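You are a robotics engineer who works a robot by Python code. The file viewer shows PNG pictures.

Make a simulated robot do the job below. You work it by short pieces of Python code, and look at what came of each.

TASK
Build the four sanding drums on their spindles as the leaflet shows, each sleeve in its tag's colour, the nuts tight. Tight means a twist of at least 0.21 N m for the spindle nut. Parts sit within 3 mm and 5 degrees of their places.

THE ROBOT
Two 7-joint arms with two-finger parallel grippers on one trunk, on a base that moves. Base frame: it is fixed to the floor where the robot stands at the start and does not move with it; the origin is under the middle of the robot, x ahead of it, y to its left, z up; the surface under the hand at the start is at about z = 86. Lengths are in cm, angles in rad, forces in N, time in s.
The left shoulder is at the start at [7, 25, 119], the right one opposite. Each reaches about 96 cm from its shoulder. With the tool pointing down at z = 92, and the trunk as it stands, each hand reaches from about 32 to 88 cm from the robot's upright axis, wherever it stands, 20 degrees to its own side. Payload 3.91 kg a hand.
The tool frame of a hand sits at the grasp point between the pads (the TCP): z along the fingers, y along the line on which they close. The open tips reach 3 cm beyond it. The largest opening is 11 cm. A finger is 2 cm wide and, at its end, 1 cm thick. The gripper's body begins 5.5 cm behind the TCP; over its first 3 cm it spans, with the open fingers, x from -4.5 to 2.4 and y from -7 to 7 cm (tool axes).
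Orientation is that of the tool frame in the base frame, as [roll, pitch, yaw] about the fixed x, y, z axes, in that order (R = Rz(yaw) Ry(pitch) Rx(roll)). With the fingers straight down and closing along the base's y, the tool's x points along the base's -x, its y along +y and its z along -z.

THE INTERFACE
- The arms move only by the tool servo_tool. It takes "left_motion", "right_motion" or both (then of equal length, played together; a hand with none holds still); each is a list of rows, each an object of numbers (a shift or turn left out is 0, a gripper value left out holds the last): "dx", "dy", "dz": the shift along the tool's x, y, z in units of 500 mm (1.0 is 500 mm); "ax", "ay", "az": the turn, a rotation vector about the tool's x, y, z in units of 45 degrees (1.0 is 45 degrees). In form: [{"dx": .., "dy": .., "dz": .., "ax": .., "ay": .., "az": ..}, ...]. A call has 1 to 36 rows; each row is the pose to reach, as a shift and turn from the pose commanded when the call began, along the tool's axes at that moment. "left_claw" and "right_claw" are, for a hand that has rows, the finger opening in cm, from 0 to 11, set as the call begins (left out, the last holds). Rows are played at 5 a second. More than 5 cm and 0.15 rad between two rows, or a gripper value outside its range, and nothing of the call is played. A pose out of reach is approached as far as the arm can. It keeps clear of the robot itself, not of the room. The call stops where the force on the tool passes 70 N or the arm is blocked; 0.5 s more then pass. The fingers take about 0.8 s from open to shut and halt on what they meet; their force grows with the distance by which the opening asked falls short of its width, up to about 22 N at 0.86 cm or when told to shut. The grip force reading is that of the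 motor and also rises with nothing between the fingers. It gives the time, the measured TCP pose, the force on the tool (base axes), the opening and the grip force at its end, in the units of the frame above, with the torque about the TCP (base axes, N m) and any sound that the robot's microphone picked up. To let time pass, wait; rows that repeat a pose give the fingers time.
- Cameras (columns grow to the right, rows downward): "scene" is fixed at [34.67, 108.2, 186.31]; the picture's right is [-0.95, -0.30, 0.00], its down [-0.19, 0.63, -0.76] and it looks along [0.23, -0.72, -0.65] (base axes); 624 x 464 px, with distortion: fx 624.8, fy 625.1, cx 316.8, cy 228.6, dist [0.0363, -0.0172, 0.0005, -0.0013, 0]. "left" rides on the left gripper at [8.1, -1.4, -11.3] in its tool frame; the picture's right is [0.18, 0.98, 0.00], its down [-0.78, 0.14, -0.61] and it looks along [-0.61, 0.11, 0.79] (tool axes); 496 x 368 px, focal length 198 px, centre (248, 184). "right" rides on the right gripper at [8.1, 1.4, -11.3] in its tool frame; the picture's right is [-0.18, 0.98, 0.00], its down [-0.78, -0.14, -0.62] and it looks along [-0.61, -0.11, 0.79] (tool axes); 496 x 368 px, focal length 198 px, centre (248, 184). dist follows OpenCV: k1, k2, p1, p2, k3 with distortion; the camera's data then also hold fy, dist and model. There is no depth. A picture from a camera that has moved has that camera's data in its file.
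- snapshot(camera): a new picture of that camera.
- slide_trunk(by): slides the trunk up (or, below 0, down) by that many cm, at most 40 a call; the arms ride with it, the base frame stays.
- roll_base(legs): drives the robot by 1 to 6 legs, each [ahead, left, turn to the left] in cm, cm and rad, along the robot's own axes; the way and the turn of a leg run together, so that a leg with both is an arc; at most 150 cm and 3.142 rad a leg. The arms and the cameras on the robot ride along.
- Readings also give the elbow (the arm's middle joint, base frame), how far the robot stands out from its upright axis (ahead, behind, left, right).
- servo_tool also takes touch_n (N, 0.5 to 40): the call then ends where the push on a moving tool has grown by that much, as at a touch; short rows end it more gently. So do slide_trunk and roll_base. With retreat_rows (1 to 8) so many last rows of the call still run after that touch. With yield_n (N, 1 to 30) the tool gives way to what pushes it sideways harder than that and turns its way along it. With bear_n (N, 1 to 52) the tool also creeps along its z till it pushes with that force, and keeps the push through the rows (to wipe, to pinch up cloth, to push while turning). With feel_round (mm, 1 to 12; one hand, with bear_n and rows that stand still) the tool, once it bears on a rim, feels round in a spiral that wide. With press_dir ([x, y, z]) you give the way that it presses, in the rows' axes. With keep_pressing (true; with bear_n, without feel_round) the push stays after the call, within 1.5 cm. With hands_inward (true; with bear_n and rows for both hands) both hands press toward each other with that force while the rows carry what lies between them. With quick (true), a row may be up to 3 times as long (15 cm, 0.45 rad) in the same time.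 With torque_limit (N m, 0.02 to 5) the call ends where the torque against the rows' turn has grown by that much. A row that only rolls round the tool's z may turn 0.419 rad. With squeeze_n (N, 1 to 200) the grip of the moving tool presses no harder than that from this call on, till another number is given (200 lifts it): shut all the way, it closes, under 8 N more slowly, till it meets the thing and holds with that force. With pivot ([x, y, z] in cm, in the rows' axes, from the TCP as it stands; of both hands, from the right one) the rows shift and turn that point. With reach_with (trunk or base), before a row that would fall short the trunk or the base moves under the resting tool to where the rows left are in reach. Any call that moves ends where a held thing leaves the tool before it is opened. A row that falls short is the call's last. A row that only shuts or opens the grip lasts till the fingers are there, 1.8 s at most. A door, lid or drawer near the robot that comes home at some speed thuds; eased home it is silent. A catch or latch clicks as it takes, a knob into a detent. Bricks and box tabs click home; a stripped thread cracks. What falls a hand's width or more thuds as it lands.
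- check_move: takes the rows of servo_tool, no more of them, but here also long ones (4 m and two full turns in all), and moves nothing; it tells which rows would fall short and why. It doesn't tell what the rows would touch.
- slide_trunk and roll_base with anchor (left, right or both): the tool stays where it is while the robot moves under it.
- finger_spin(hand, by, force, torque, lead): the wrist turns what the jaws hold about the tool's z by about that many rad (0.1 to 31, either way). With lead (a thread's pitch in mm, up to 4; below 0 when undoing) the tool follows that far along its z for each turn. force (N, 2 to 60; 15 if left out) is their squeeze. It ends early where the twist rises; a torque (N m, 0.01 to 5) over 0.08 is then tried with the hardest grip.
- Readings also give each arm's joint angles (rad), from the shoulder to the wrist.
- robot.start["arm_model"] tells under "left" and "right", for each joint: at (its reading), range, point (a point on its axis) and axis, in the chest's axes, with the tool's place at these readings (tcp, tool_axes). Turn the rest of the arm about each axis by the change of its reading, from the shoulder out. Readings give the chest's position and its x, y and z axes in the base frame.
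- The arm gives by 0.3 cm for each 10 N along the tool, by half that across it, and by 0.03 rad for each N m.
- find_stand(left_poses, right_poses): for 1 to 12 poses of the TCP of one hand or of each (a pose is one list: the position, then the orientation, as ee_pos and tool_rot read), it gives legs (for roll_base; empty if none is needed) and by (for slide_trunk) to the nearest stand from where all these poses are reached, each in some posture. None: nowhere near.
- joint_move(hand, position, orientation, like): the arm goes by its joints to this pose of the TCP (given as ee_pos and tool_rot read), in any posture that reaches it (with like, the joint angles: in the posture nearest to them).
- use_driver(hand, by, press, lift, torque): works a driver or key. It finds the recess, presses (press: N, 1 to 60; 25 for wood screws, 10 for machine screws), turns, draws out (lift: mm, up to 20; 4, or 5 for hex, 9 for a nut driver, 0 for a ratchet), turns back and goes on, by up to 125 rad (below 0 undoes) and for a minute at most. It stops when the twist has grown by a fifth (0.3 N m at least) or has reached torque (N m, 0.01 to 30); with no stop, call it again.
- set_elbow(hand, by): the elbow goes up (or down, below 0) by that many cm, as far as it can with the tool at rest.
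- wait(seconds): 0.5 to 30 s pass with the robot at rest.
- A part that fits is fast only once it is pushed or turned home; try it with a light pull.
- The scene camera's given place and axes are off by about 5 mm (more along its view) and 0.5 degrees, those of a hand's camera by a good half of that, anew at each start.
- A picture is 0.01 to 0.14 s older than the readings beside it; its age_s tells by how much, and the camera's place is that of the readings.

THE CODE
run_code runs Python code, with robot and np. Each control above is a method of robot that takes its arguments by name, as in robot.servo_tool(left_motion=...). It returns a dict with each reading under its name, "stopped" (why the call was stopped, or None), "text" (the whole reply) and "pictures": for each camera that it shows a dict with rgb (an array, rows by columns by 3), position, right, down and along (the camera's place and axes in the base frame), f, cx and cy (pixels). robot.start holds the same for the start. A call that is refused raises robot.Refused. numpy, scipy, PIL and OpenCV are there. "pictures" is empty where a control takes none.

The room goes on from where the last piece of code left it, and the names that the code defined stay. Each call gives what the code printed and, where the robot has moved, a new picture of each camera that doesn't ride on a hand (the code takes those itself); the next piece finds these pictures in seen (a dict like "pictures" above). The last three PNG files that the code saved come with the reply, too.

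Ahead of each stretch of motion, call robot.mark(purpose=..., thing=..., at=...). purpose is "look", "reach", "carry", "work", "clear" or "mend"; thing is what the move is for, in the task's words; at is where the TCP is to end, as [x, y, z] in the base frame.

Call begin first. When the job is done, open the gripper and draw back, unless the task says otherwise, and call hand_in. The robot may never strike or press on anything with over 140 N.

Request:
begin()

```text
The code runs in /workdir/runs/start0.
time: 0.0
left_ee_pos: [47.8, 46.76, 121.44]
left_tool_rot: [3.14, 0.0, -3.139]
left_contact_force: [-0.1, 0.9, -0.3]
left_torque: [0.0, 0.02, -0.03]
left_grip_width: 11.0
left_gripper_force: 0.0
left_joint angles: [-0.192, 2.087, 0.393, 1.812, 2.101, -1.599, 0.401]
left_elbow: [12.7, 59.28, 138.58]
right_ee_pos: [50.06, -1.15, 119.45]
right_tool_rot: [-3.141, -0.003, -3.141]
right_contact_force: [0.2, 0.3, 0.5]
right_torque: [0.0, 0.02, 0.0]
right_grip_width: 11.03
right_gripper_force: 0.1
right_joint angles: [1.922, 0.358, -1.471, 1.745, -1.206, 1.724, -1.709]
right_elbow: [43.03, -37.08, 132.33]
trunk travel left (down, up): [-62.5, 31.5]
robot x, y, heading: [0.16, 0.08, -0.001]
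stands out: [54.6, 29.0, 68.0, 43.4]
chest position: [0.44, 0.22, 119.03]
chest axes: [[1.0, 0.0, -0.0033], [0.0, 1.0, -0.0014], [0.0033, 0.0014, 1.0]]
at 0 s; pictures: scene
```

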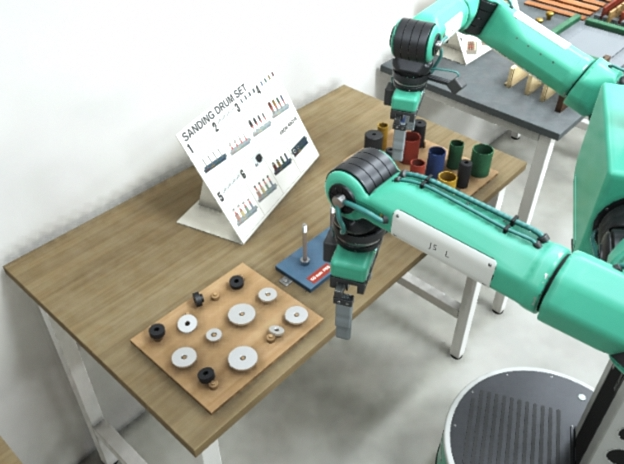

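```python
from PIL import Image
import json
print(robot.start.keys())
for k,v in robot.start.items():
    if k not in('pictures','text'): print(k, v)
def save(p,name,s=2):
    im=Image.fromarray(p['rgb']); im=im.resize((im.width*s,im.height*s),Image.LANCZOS); im.save(name)
P={}
for c in ['scene','left','right']:
    r=robot.snapshot(camera=c)
    p=r['pictures'][c]; P[c]=p
    print({k:v for k,v in p.items() if k!='rgb'})
    save(p,c+'0.png',2 if c=='scene' else 3)
```

```text
dict_keys(['stopped', 'text', 'time', 'left_ee_pos', 'left_tool_rot', 'left_contact_force', 'left_torque', 'left_grip_width', 'left_gripper_force', 'left_joint angles', 'left_elbow', 'right_ee_pos', 'right_tool_rot', 'right_contact_force', 'right_torque', 'right_grip_width', 'right_gripper_force', 'right_joint angles', 'right_elbow', 'trunk travel left (down, up)', 'robot x, y, heading', 'stands out', 'chest position', 'chest axes', 'pictures', 'arm_model'])
stopped None
time 0.0
left_ee_pos [47.8, 46.76, 121.44]
left_tool_rot [3.14, 0.0, -3.139]
left_contact_force [-0.1, 0.9, -0.3]
left_torque [0.0, 0.02, -0.03]
left_grip_width 11.0
left_gripper_force 0.0
left_joint angles [-0.192, 2.087, 0.393, 1.812, 2.101, -1.599, 0.401]
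left_elbow [12.7, 59.28, 138.58]
right_ee_pos [50.06, -1.15, 119.45]
right_tool_rot [-3.141, -0.003, -3.141]
right_contact_force [0.2, 0.3, 0.5]
right_torque [0.0, 0.02, 0.0]
right_grip_width 11.03
right_gripper_force 0.1
right_joint angles [1.922, 0.358, -1.471, 1.745, -1.206, 1.724, -1.709]
right_elbow [43.03, -37.08, 132.33]
trunk travel left (down, up) [-62.5, 31.5]
robot x, y, heading [0.16, 0.08, -0.001]
stands out [54.6, 29.0, 68.0, 43.4]
chest position [0.44, 0.22, 119.03]
chest axes [[1.0, 0.0, -0.0033], [0.0, 1.0, -0.0014], [0.0033, 0.0014, 1.0]]
arm_model {'left': {'at': [-0.19251, 2.08741, 0.39218, 1.81113, 2.1005, -1.59837, 0.40212], 'range': [[-1.15192, 2.96706], [-0.40143, 2.56563], [-2.56563, 2.56563], [0.03491, 2.51327], [-2.86234, 2.86234], [-2.00713, 2.00713], [-3.00197, 3.00197]], 'point': [[6.6, 17.27, 0.08], [6.6, 24.83, 0.09], [7.72, 35.26, 5.93], [12.26, 59.2, 19.85], [23.79, 56.18, 21.25], [46.94, 46.36, 22.06], [46.97, 46.37, 16.56]], 'axis': [[0.0, -1.0, -0.0014], [0.9822, 0.0003, -0.188], [-0.0929, -0.8688, -0.4864], [0.2244, 0.4577, -0.8603], [-0.9201, 0.3904, -0.0323], [-0.3905, -0.9206, -0.0042], [-0.006, -0.0021, 1.0]], 'slides': [False, False, False, False, False, False, False], 'tcp': [47.05, 46.4, 3.06], 'tool_axes': [[-1.0, -0.001, -0.006], [-0.001, 1.0, 0.0021], [0.006, 0.0021, -1.0]]}, 'right': {'at': [1.92143, 0.35762, -1.47079, 1.74498, -1.20672, 1.72508, -1.7092], 'range': [[-1.15192, 2.96706], [-0.40143, 2.56563], [-2.56563, 2.56563], [0.03491, 2.51327], [-2.86234, 2.86234], [-2.00713, 2.00713], [-3.00197, 3.00197]], 'point': [[6.6, -17.61, 0.03], [6.6, -25.17, 0.02], [17.15, -29.37, 3.91], [42.33, -37.32, 13.42], [45.77, -26.11, 15.98], [49.17, -1.49, 19.91], [49.2, -1.48, 14.41]], 'axis': [[0.0, -1.0, -0.0014], [0.3466, 0.0013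, -0.938], [0.8787, -0.3504, 0.3242], [-0.3776, -0.0948, 0.9211], [0.1354, 0.9784, 0.1562], [-0.9904, 0.1379, -0.0054], [0.0057, 0.0018, -1.0]], 'slides': [False, False, False, False, False, False, False], 'tcp': [49.28, -1.45, 0.91], 'tool_axes': [[-1.0, -0.0001, -0.0057], [-0.0001, 1.0, 0.0018], [0.0057, 0.0018, -1.0]]}}
{'position': array([ 34.67, 108.2 , 186.31]), 'right': array([-0.9547, -0.2977,  0.    ]), 'down': array([-0.1949,  0.6251, -0.7558]), 'along': array([ 0.225 , -0.7216, -0.6547]), 'f': 624.8, 'cx': 316.8, 'cy': 228.6, 'fy': 625.1, 'dist': array([ 0.0363, -0.0172,  0.0005, -0.0013,  0.    ]), 'model': 'radial', 'age_s': 0.018}
{'position': array([ 39.8 ,  45.28, 132.85]), 'right': array([-1.78e-01,  9.84e-01, -2.00e-04]), 'down': array([0.7756, 0.1404, 0.6154]), 'along': array([ 0.6057,  0.1093, -0.7882]), 'f': 197.8, 'cx': 248.0, 'cy': 184.0, 'age_s': 0.035}
{'position': array([ 42.11,   0.4 , 130.81]), 'right': array([ 1.787e-01,  9.839e-01, -6.000e-04]), 'down': array([ 0.7756, -0.1406,  0.6153]), 'along': array([ 0.6053, -0.1104, -0.7882]), 'f': 197.8, 'cx': 248.0, 'cy': 184.0, 'age_s': 0.018}
at 0 s; pictures: scene0.png, left0.png, right0.png
```

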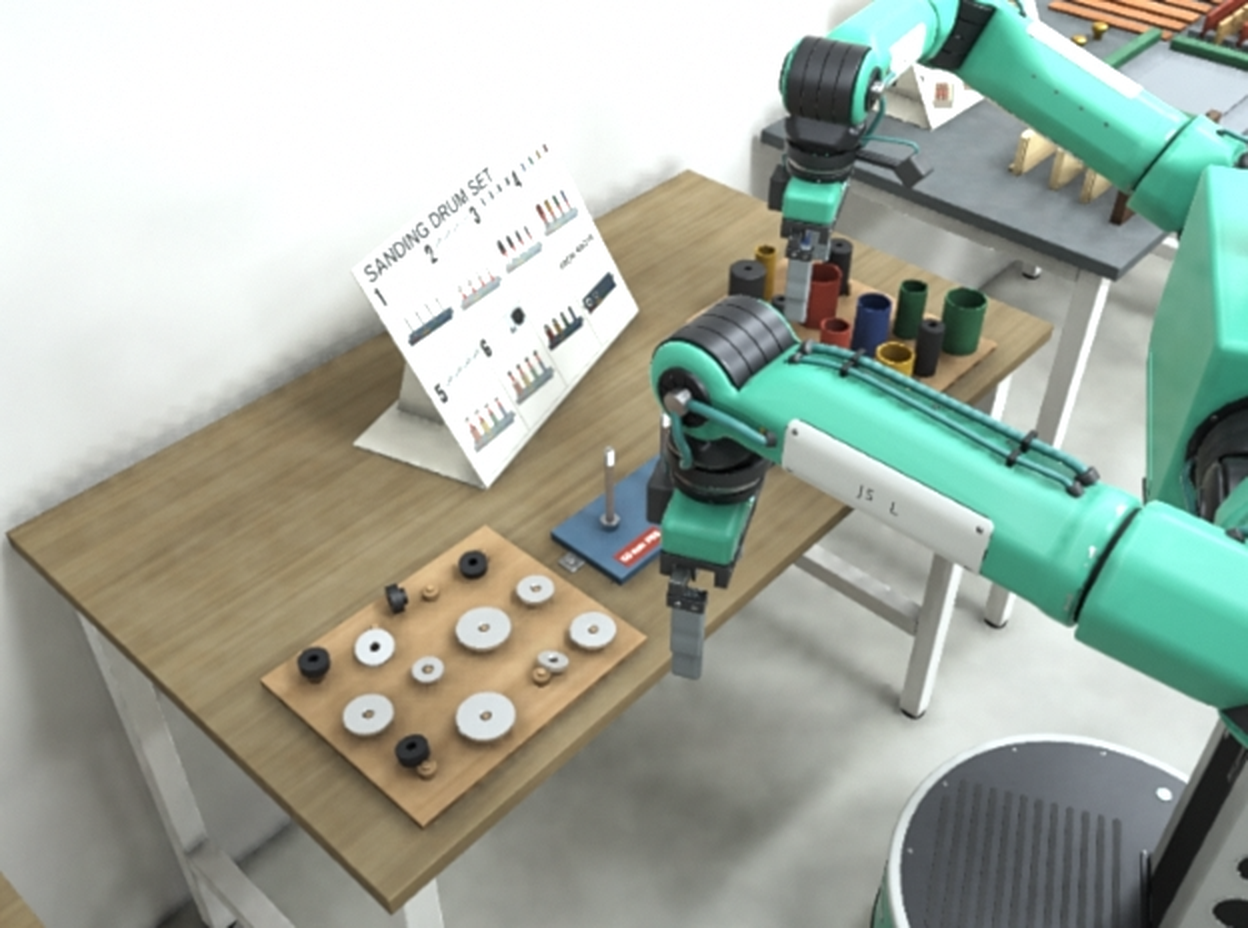

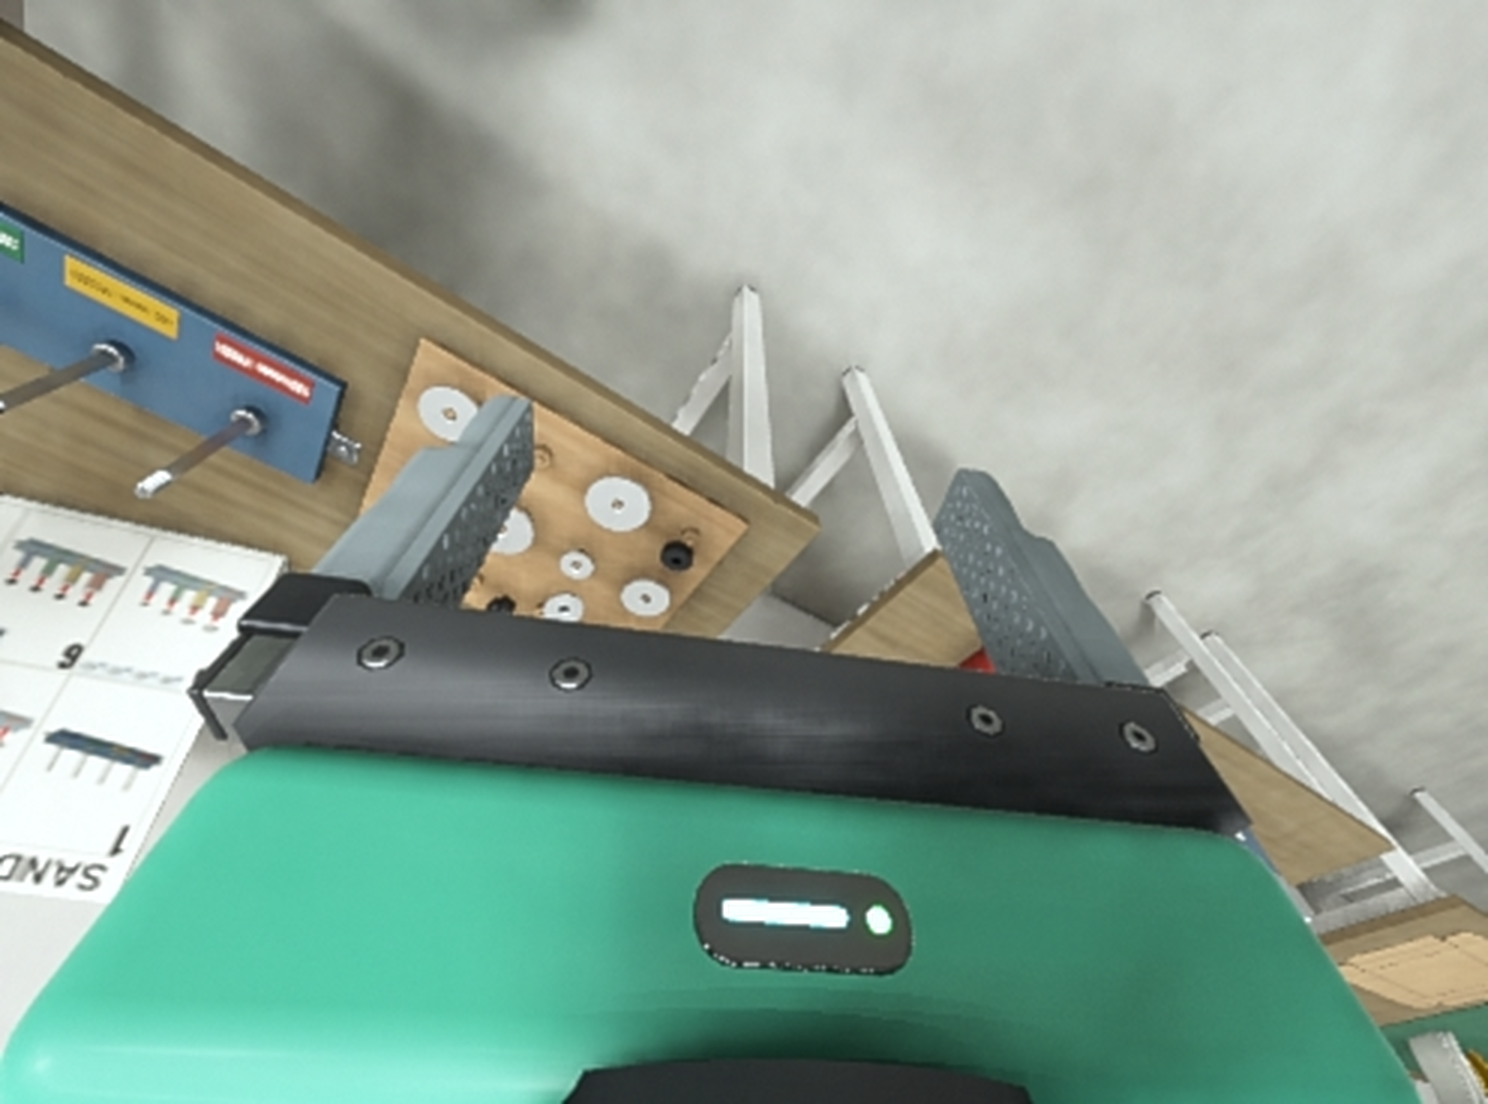

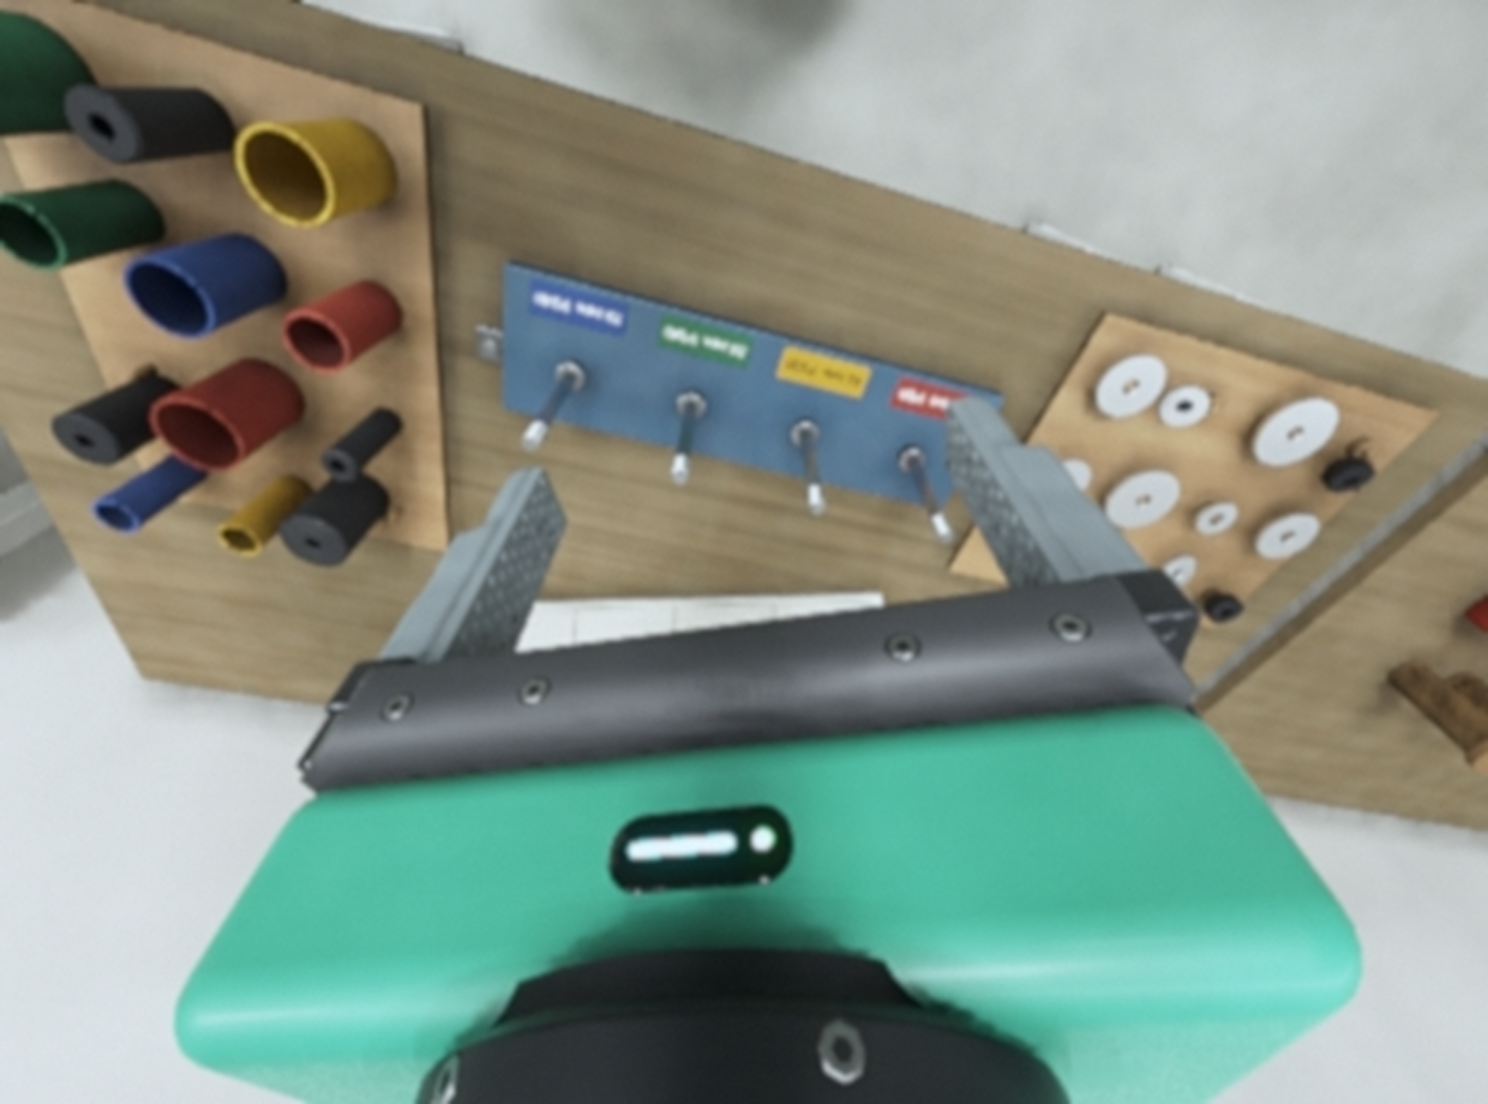

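```python
import cv2
def snap(c,n=4):
    acc=None
    for i in range(n):
        p=robot.snapshot(camera=c)['pictures'][c]
        a=p['rgb'].astype(np.float32)
        acc=a if acc is None else acc+a
    p=dict(p); p['rgb']=np.clip(acc/n+0.5,0,255).astype(np.uint8); p['acc']=acc/n
    return p
def crop(p,box,s,name,rot=False):
    im=Image.fromarray(p['rgb']).crop(box); im=im.resize((int(im.width*s),int(im.height*s)),Image.BICUBIC)
    if rot: im=im.rotate(180)
    im.save(name)
S0=snap('scene',8); L0=snap('left',8); R0=snap('right',8)
src=np.float32([[176,134],[274,70.5],[319.5,155],[243,244]])
dst=np.float32([[0,0],[1400,0],[1400,1000],[0,1000]])
H=cv2.getPerspectiveTransform(src,dst)
Image.fromarray(cv2.warpPerspective(S0['rgb'],H,(1400,1000),flags=cv2.INTER_CUBIC)).save('a.png')
crop(L0,(0,150,110,310),7,'b.png',True)
crop(S0,(120,250,340,420),6,'c.png')
```

```text
at 0 s; pictures: a.png, b.png, c.png
```

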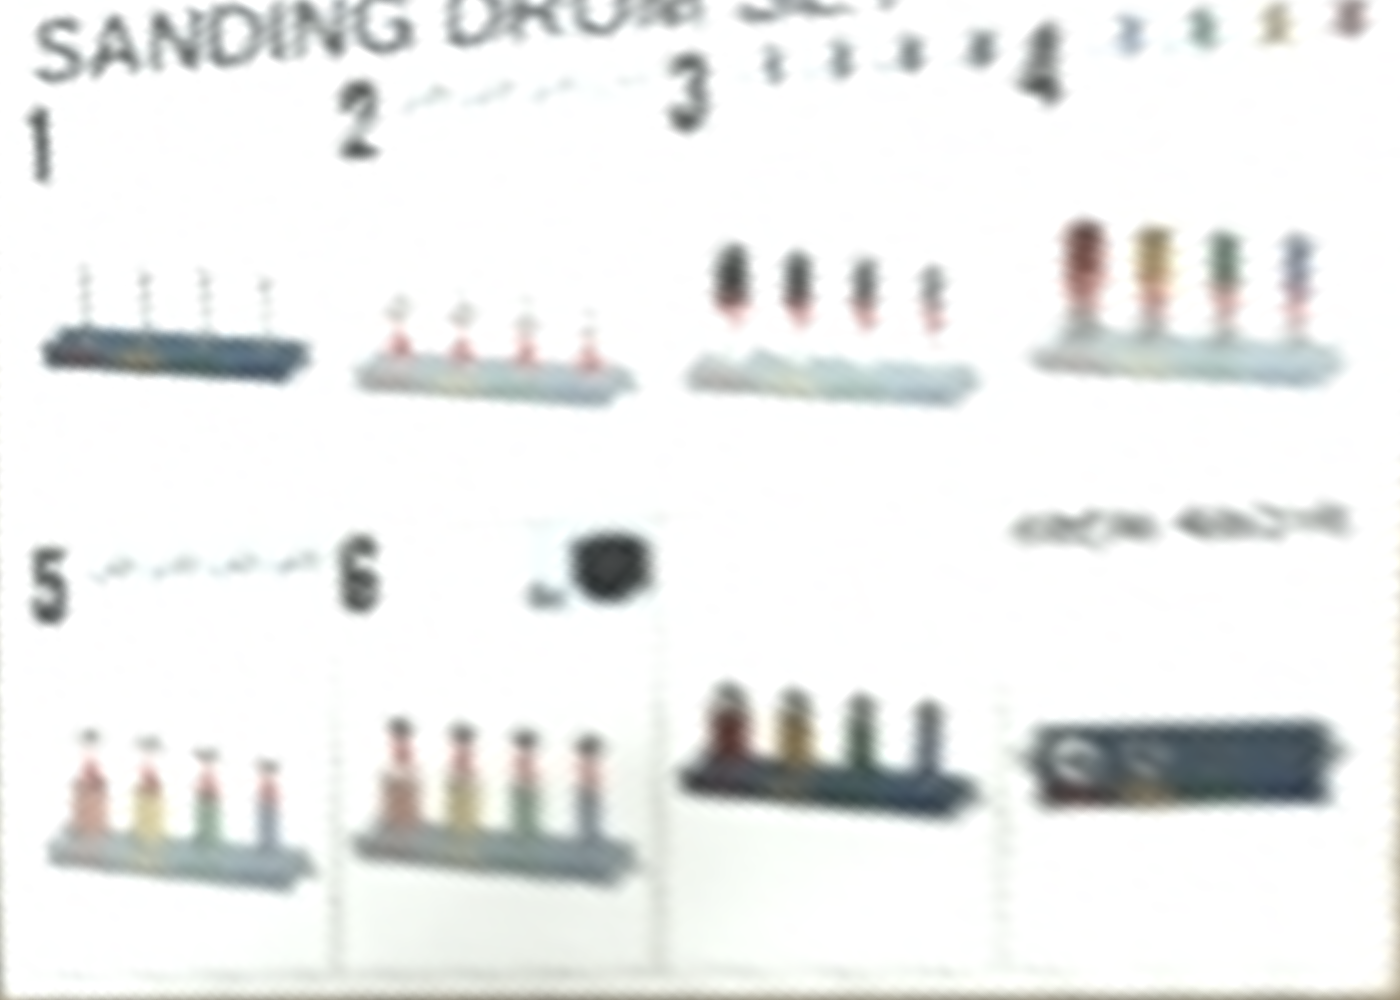

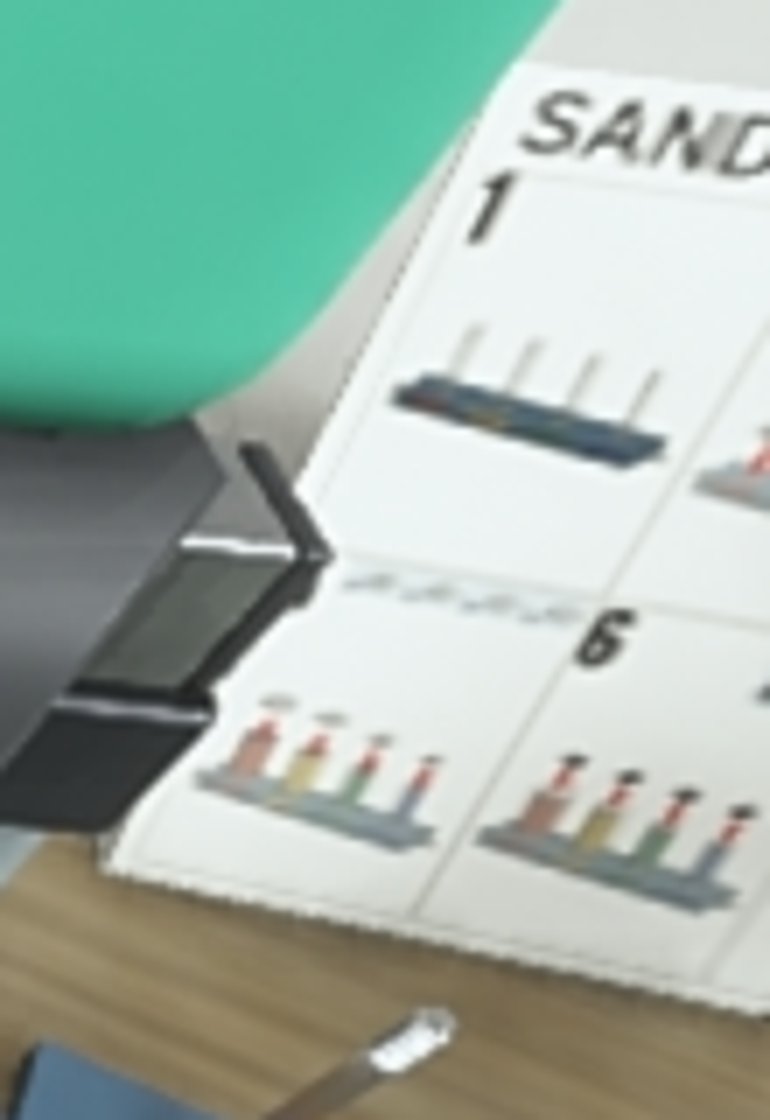

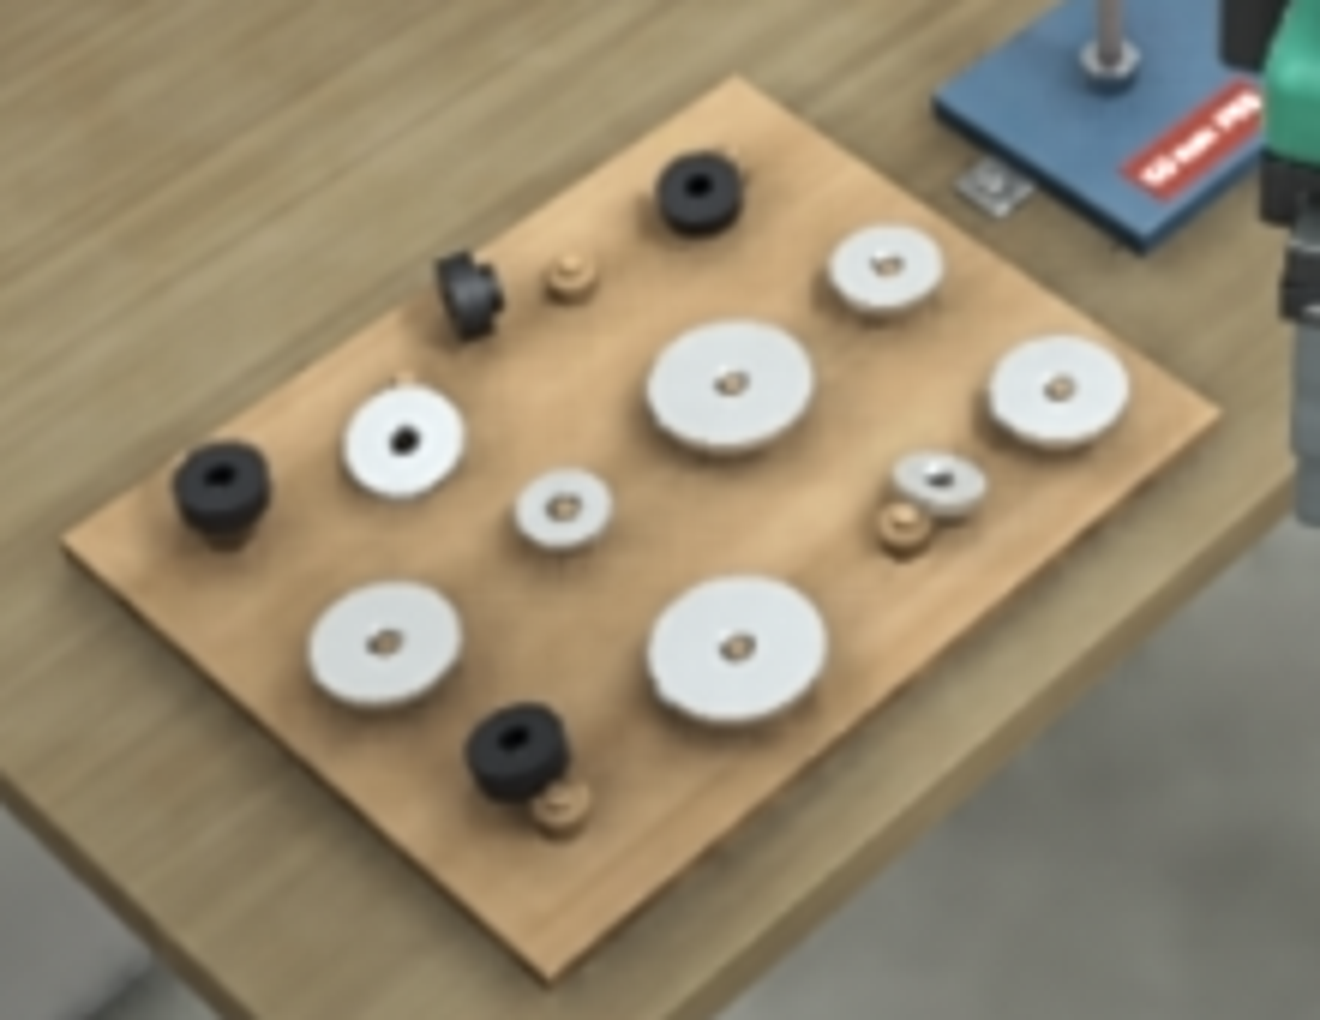

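```python
crop(R0,(0,0,170,200),6,'a.png')
crop(R0,(150,70,350,190),7,'b.png',True)
crop(S0,(350,105,510,205),8,'c.png')
```

```text
at 0 s; pictures: a.png, b.png, c.png
```

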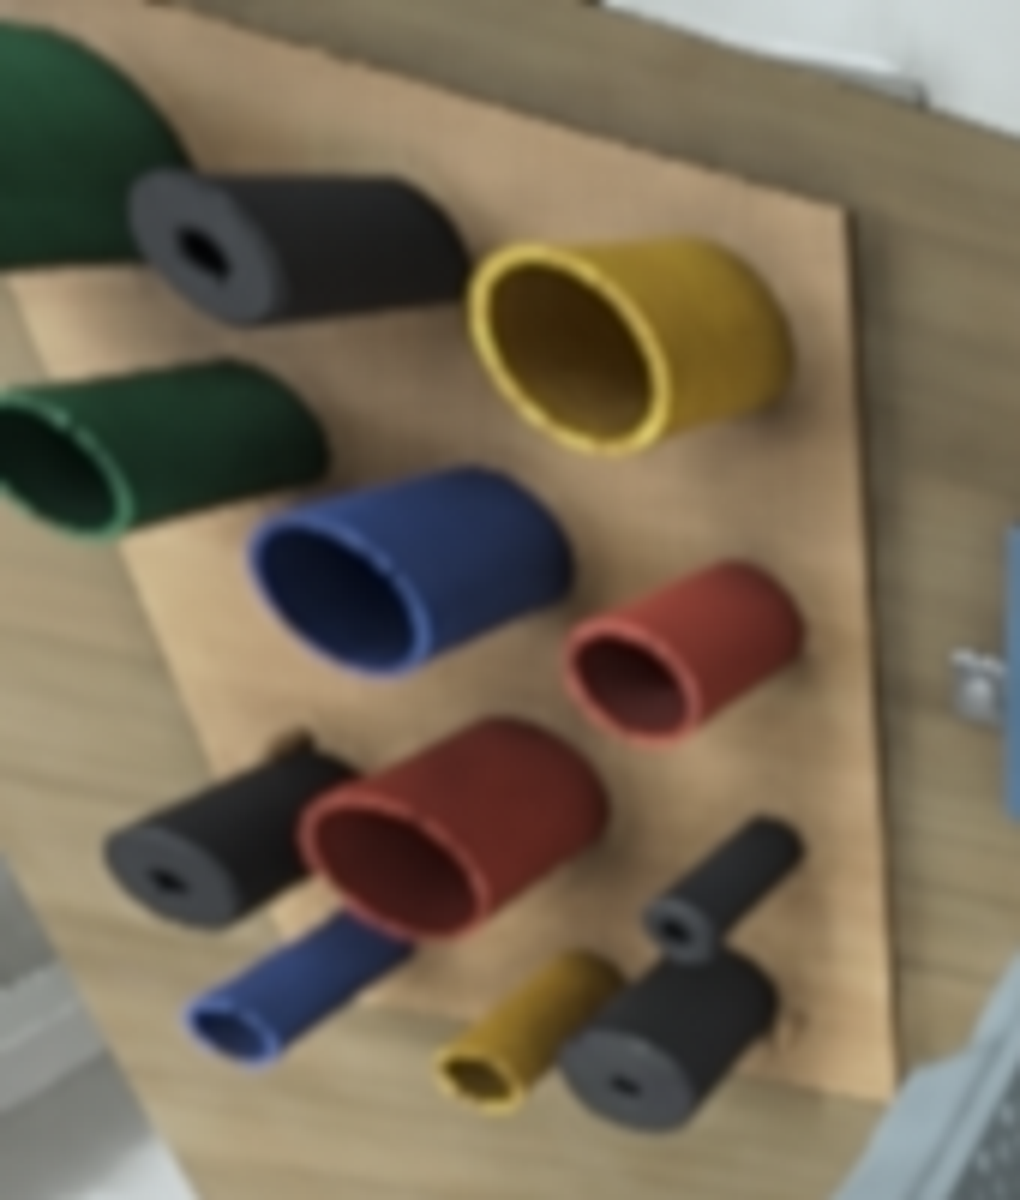

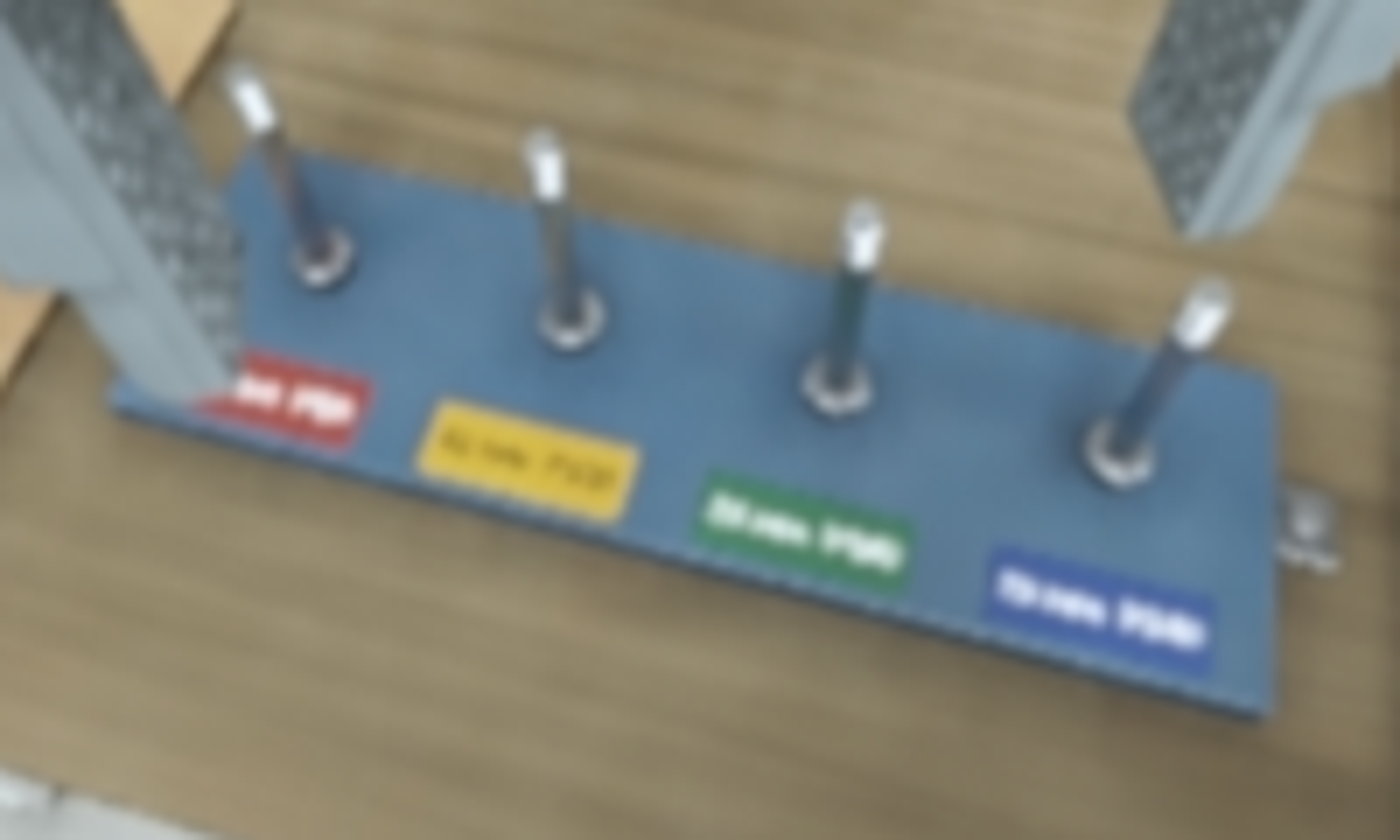

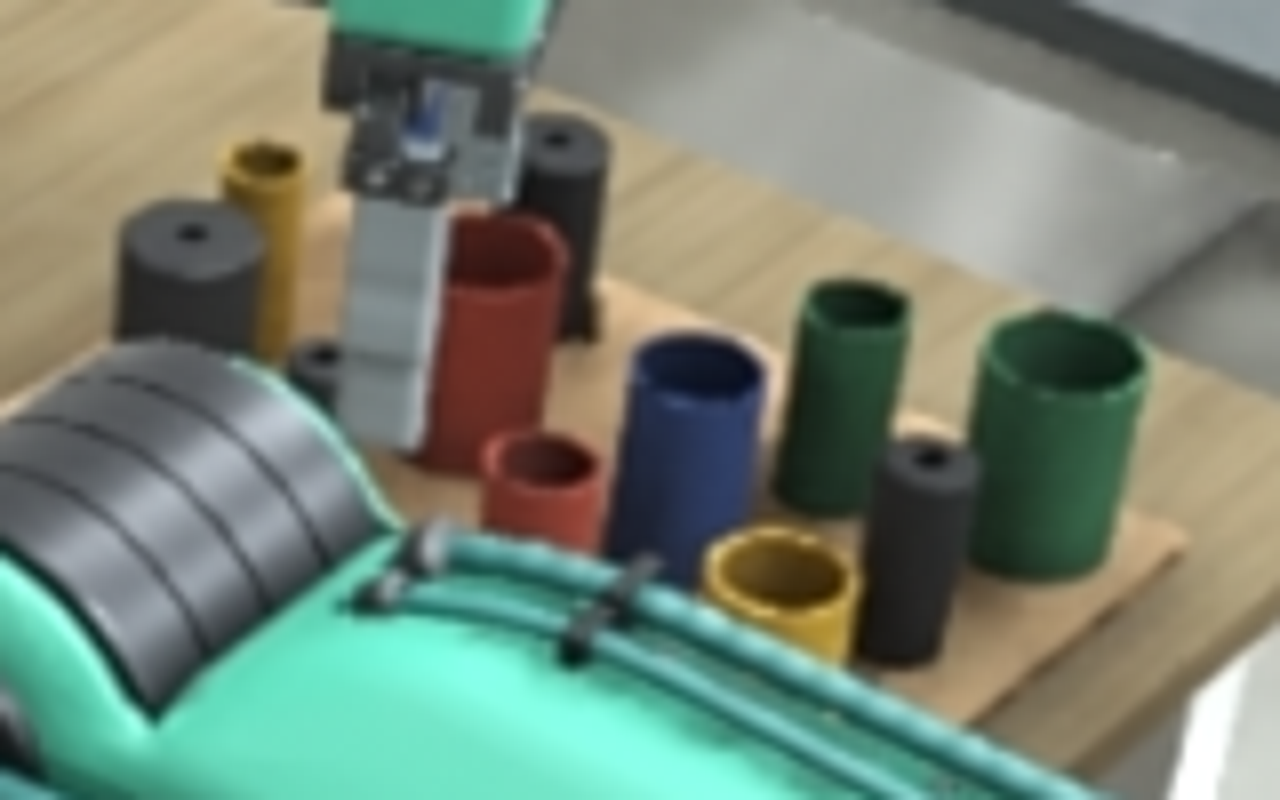

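```python
crop(R0,(310,95,490,215),8,'a.png')
crop(L0,(115,105,260,215),9,'b.png')
crop(L0,(0,60,130,180),9,'c.png',True)
```

```text
at 0 s; pictures: a.png, b.png, c.png
```

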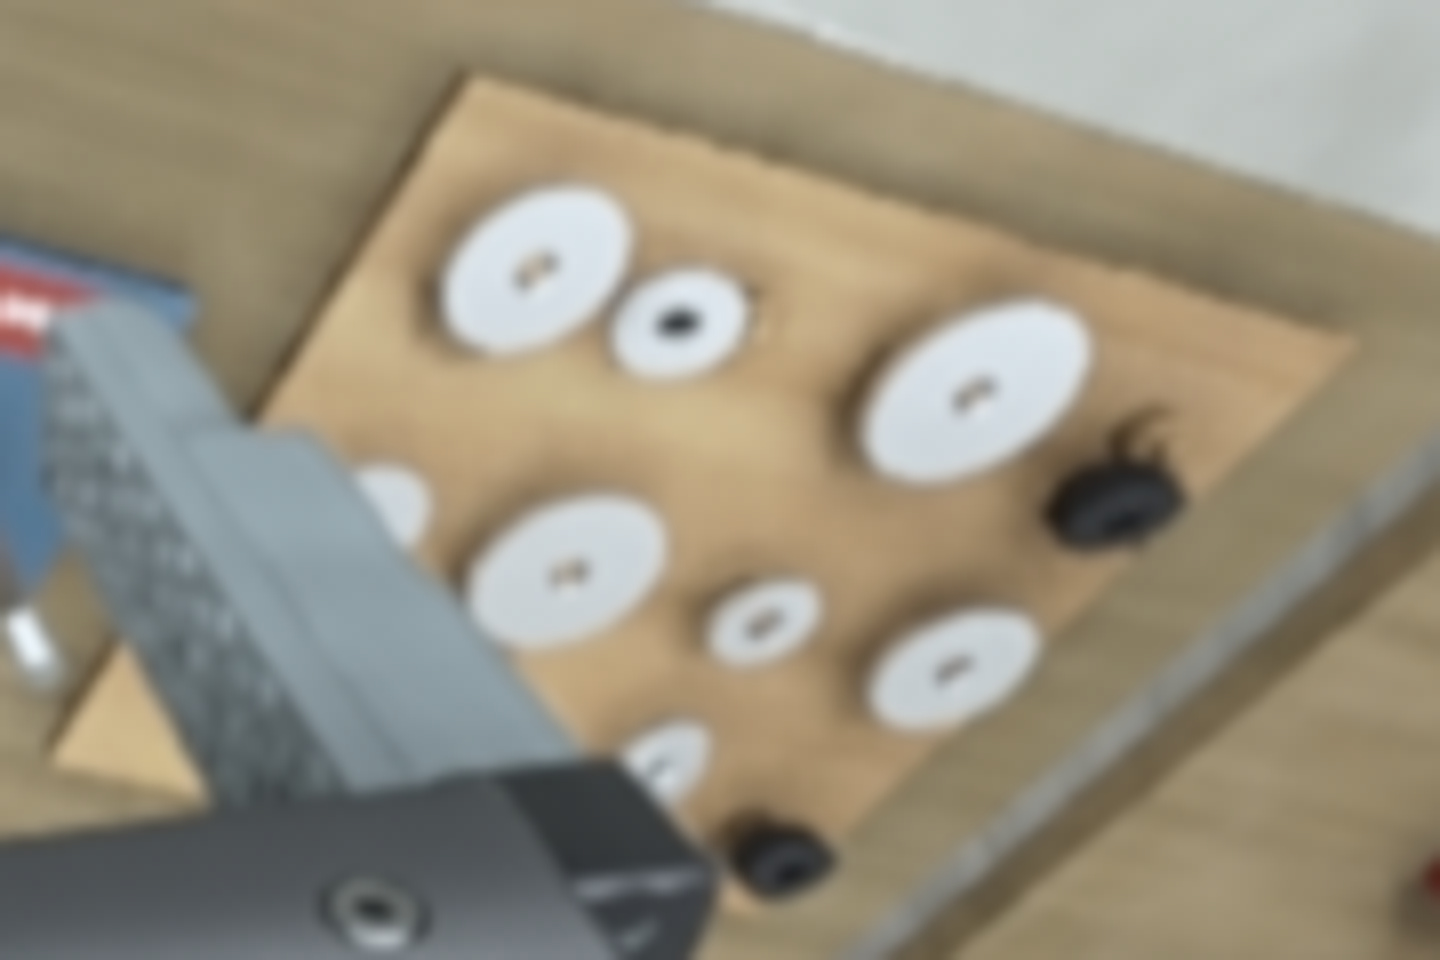

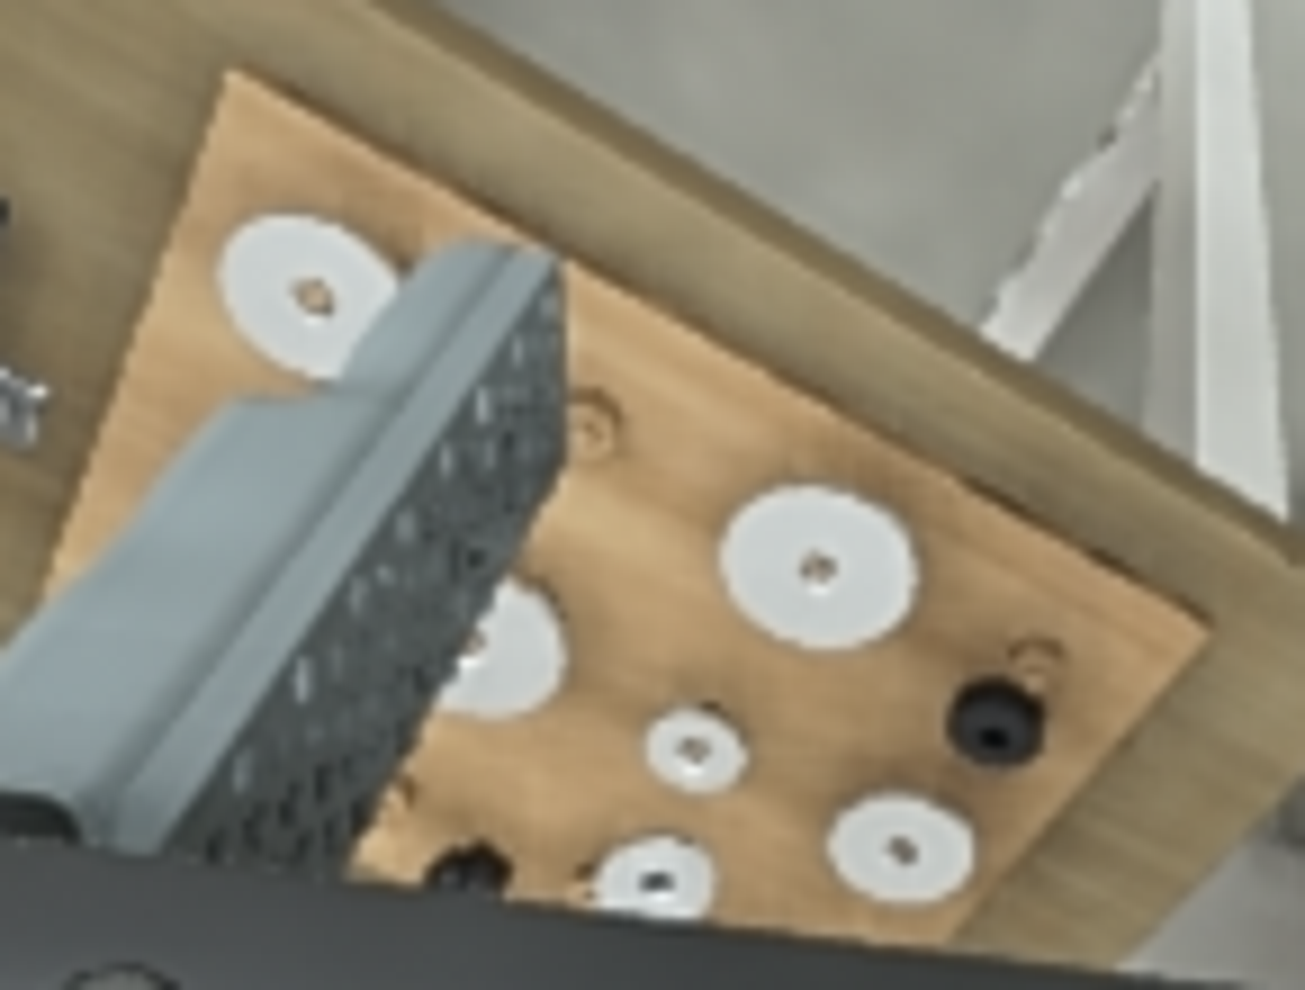

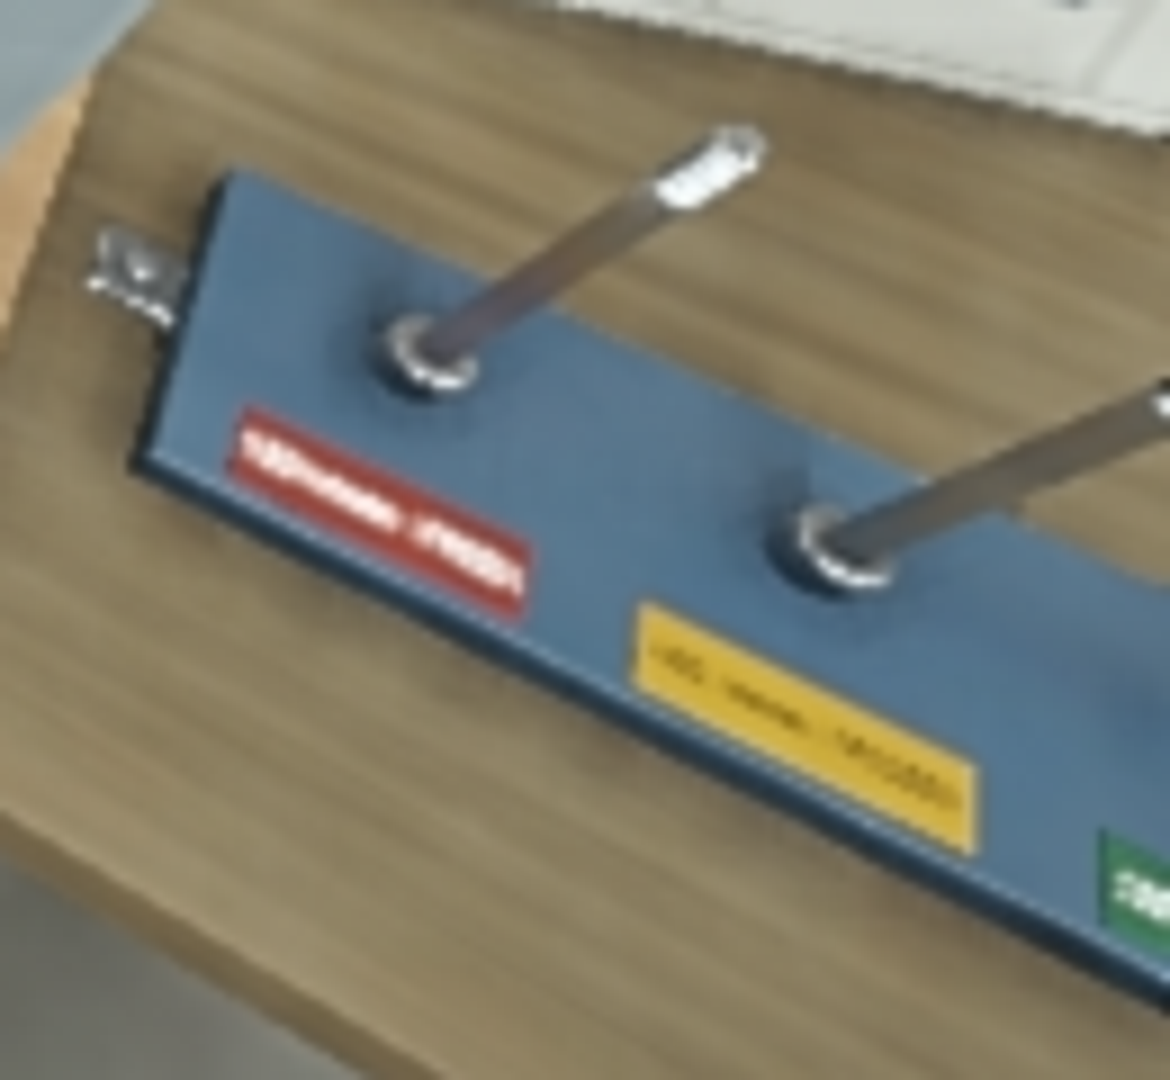

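```python
from scipy.spatial.transform import Rotation as Rot
from scipy.optimize import least_squares
def camR(p): 
    M=np.array([p['right'],p['down'],p['along']],float)
    u,s,vt=np.linalg.svd(M); return u@vt
def proj(p,X):
    X=np.atleast_2d(np.array(X,float)); c=(X-p['position'])@camR(p).T
    x=c[:,0]/c[:,2]; y=c[:,1]/c[:,2]
    if 'dist' in p:
        k1,k2,p1,p2,k3=p['dist']; r2=x*x+y*y; d=1+k1*r2+k2*r2*r2+k3*r2**3
        x,y=x*d+2*p1*x*y+p2*(r2+2*x*x), y*d+p1*(r2+2*y*y)+2*p2*x*y
    return np.c_[p['cx']+p['f']*x,p['cy']+p.get('fy',p['f'])*y]
def ray(p,uv):
    x=(uv[0]-p['cx'])/p['f']; y=(uv[1]-p['cy'])/p.get('fy',p['f'])
    if 'dist' in p:
        x,y=cv2.undistortPoints(np.array([[[x,y]]],float),np.eye(3),np.array(p['dist'],float))[0,0]
    d=np.array([x,y,1.])@camR(p); return d/np.linalg.norm(d)
def onz(p,uv,z):
    d=ray(p,uv); o=np.array(p['position']); return o+d*(z-o[2])/d[2]
def tri(obs):
    A=np.zeros((3,3));b=np.zeros(3)
    for p,uv in obs:
        d=ray(p,uv);M=np.eye(3)-np.outer(d,d);A+=M;b+=M@p['position']
    X=np.linalg.solve(A,b)
    X=least_squares(lambda X:np.concatenate([proj(p,X)[0]-uv for p,uv in obs]),X).x
    return X,[np.round(proj(p,X)[0]-uv,1) for p,uv in obs]
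np.set_printoptions(precision=2,suppress=True,linewidth=160)
s=lambda x,y:(120+x/6,250+y/6)
r_=lambda x,y:(310+x/8,95+y/8)
l_=lambda x,y:(115+x/9,105+y/9)
pts={'W40a':[s(1059,388),r_(535,270),l_(315,295)],'W50a':[s(737,648),r_(975,393),l_(818,567)],
'W50b':[s(731,383),r_(568,572),l_(470,645)],'W25a':[s(563,508),r_(764,623),l_(694,748)],'W40b':[s(385,642),r_(953,668),l_(902,848)],
'W32b':[s(404,440),r_(658,768),l_(657,880)],'W25b':[s(939,480),r_(681,322),None],'W32a':[s(886,265),None,None],
'c1':[s(1222,410),r_(472,70),l_(230,68)],'c2':[s(550,980),r_(1358,340),l_(1212,628)],'c3':[s(737,73),r_(52,765),None],
'N1':[s(515,738),r_(1125,520),l_(995,735)],'N2':[s(220,475),r_(790,870),None]}
for k,v in pts.items():
    obs=[(p,uv) for p,uv in zip([S0,R0,L0],v) if uv is not None]
    if len(obs)>1: print(k,*tri(obs))
    else: print(k,onz(S0,v[0],88))
rb=lambda x,y:(350-x/7,190-y/7)
lc=lambda x,y:(130-x/9,180-y/9)
print('sp1 base',tri([(R0,rb(322,257)),(L0,lc(432,352)),(S0,s(1110,60))]))
print('sp1 top',tri([(R0,rb(241,78)),(L0,lc(742,142)),(S0,(305,225))]))
print('sp2 base',tri([(R0,rb(572,317)),(L0,lc(845,548))]))
for i,(a,b) in enumerate([((322,257),(241,78)),((572,317),(543,143)),((838,383),(864,213)),((1120,452),(1212,295))]):
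    print(onz(R0,rb(*a),88),onz(R0,rb(*b),98))
```

```text
W40a [64.7  25.93 87.38] [array([ 0.3, -2.4]), array([-0.9, -0.9]), array([2.9, 0.1])]
W50a [71.16 39.82 87.34] [array([-0.2, -1.6]), array([-0.6, -0.8]), array([ 2.2, -0.2])]
W50b [75.76 29.27 87.4 ] [array([-0.2, -2. ]), array([-0.5, -0.5]), array([ 2.3, -0.9])]
W25a [79.   36.15 87.33] [array([-0.2, -1.6]), array([-0.5, -0.8]), array([ 2.1, -0.4])]
W40b [82.17 43.08 87.35] [array([-0.4, -1.1]), array([-0.3, -0.6]), array([ 1.5, -0.5])]
W32b [85.64 34.75 86.88] [array([-0.2, -1.3]), array([-0.4, -0.4]), array([ 1.7, -0.6])]
W25b [67.51 31.09 86.73] [array([-0.7, -0.5]), array([-0. , -0.9])]
W32a [72.12 23.45 88.  ]
c1 [59.27 23.9  85.91] [array([ 0.7, -2.6]), array([-0.9, -0.4]), array([ 3.2, -0. ])]
c2 [72.38 52.09 85.75] [array([-0.5, -1. ]), array([-0.4, -0.8]), array([ 1.5, -0.3])]
c3 [82.24 13.65 85.82] [array([-0.7, -0.8]), array([ 0.2, -1.3])]
N1 [76.3  45.64 87.91] [array([-0.5, -1.1]), array([-0.3, -0.9]), array([ 1.4, -0.3])]
N2 [89.82 39.47 88.65] [array([-0.3, -0.4]), array([ 0.1, -0.7])]
sp1 base (array([68.12,  9.53, 87.66]), [array([-0.6, -0.4]), array([ 3.2, -0.9]), array([ 0.6, -3.6])])
sp1 top (array([67.95,  9.57, 98.53]), [array([-0.2, -0.3]), array([ 2.9, -1.4]), array([ 0.7, -4.6])])
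sp2 base (array([63.83,  1.25, 88.83]), [array([0.1, 0.3]), array([ 0. , -0.3])])
[68.04  9.6  88.  ] [68.47  9.75 98.  ]
[64.19  1.27 88.  ] [64.59  1.24 98.  ]
[60.25 -7.07 88.  ] [60.72 -7.18 98.  ]
[ 56.37 -15.36  88.  ] [ 56.66 -15.58  98.  ]
at 0 s; pictures: none, as the robot has not moved
```

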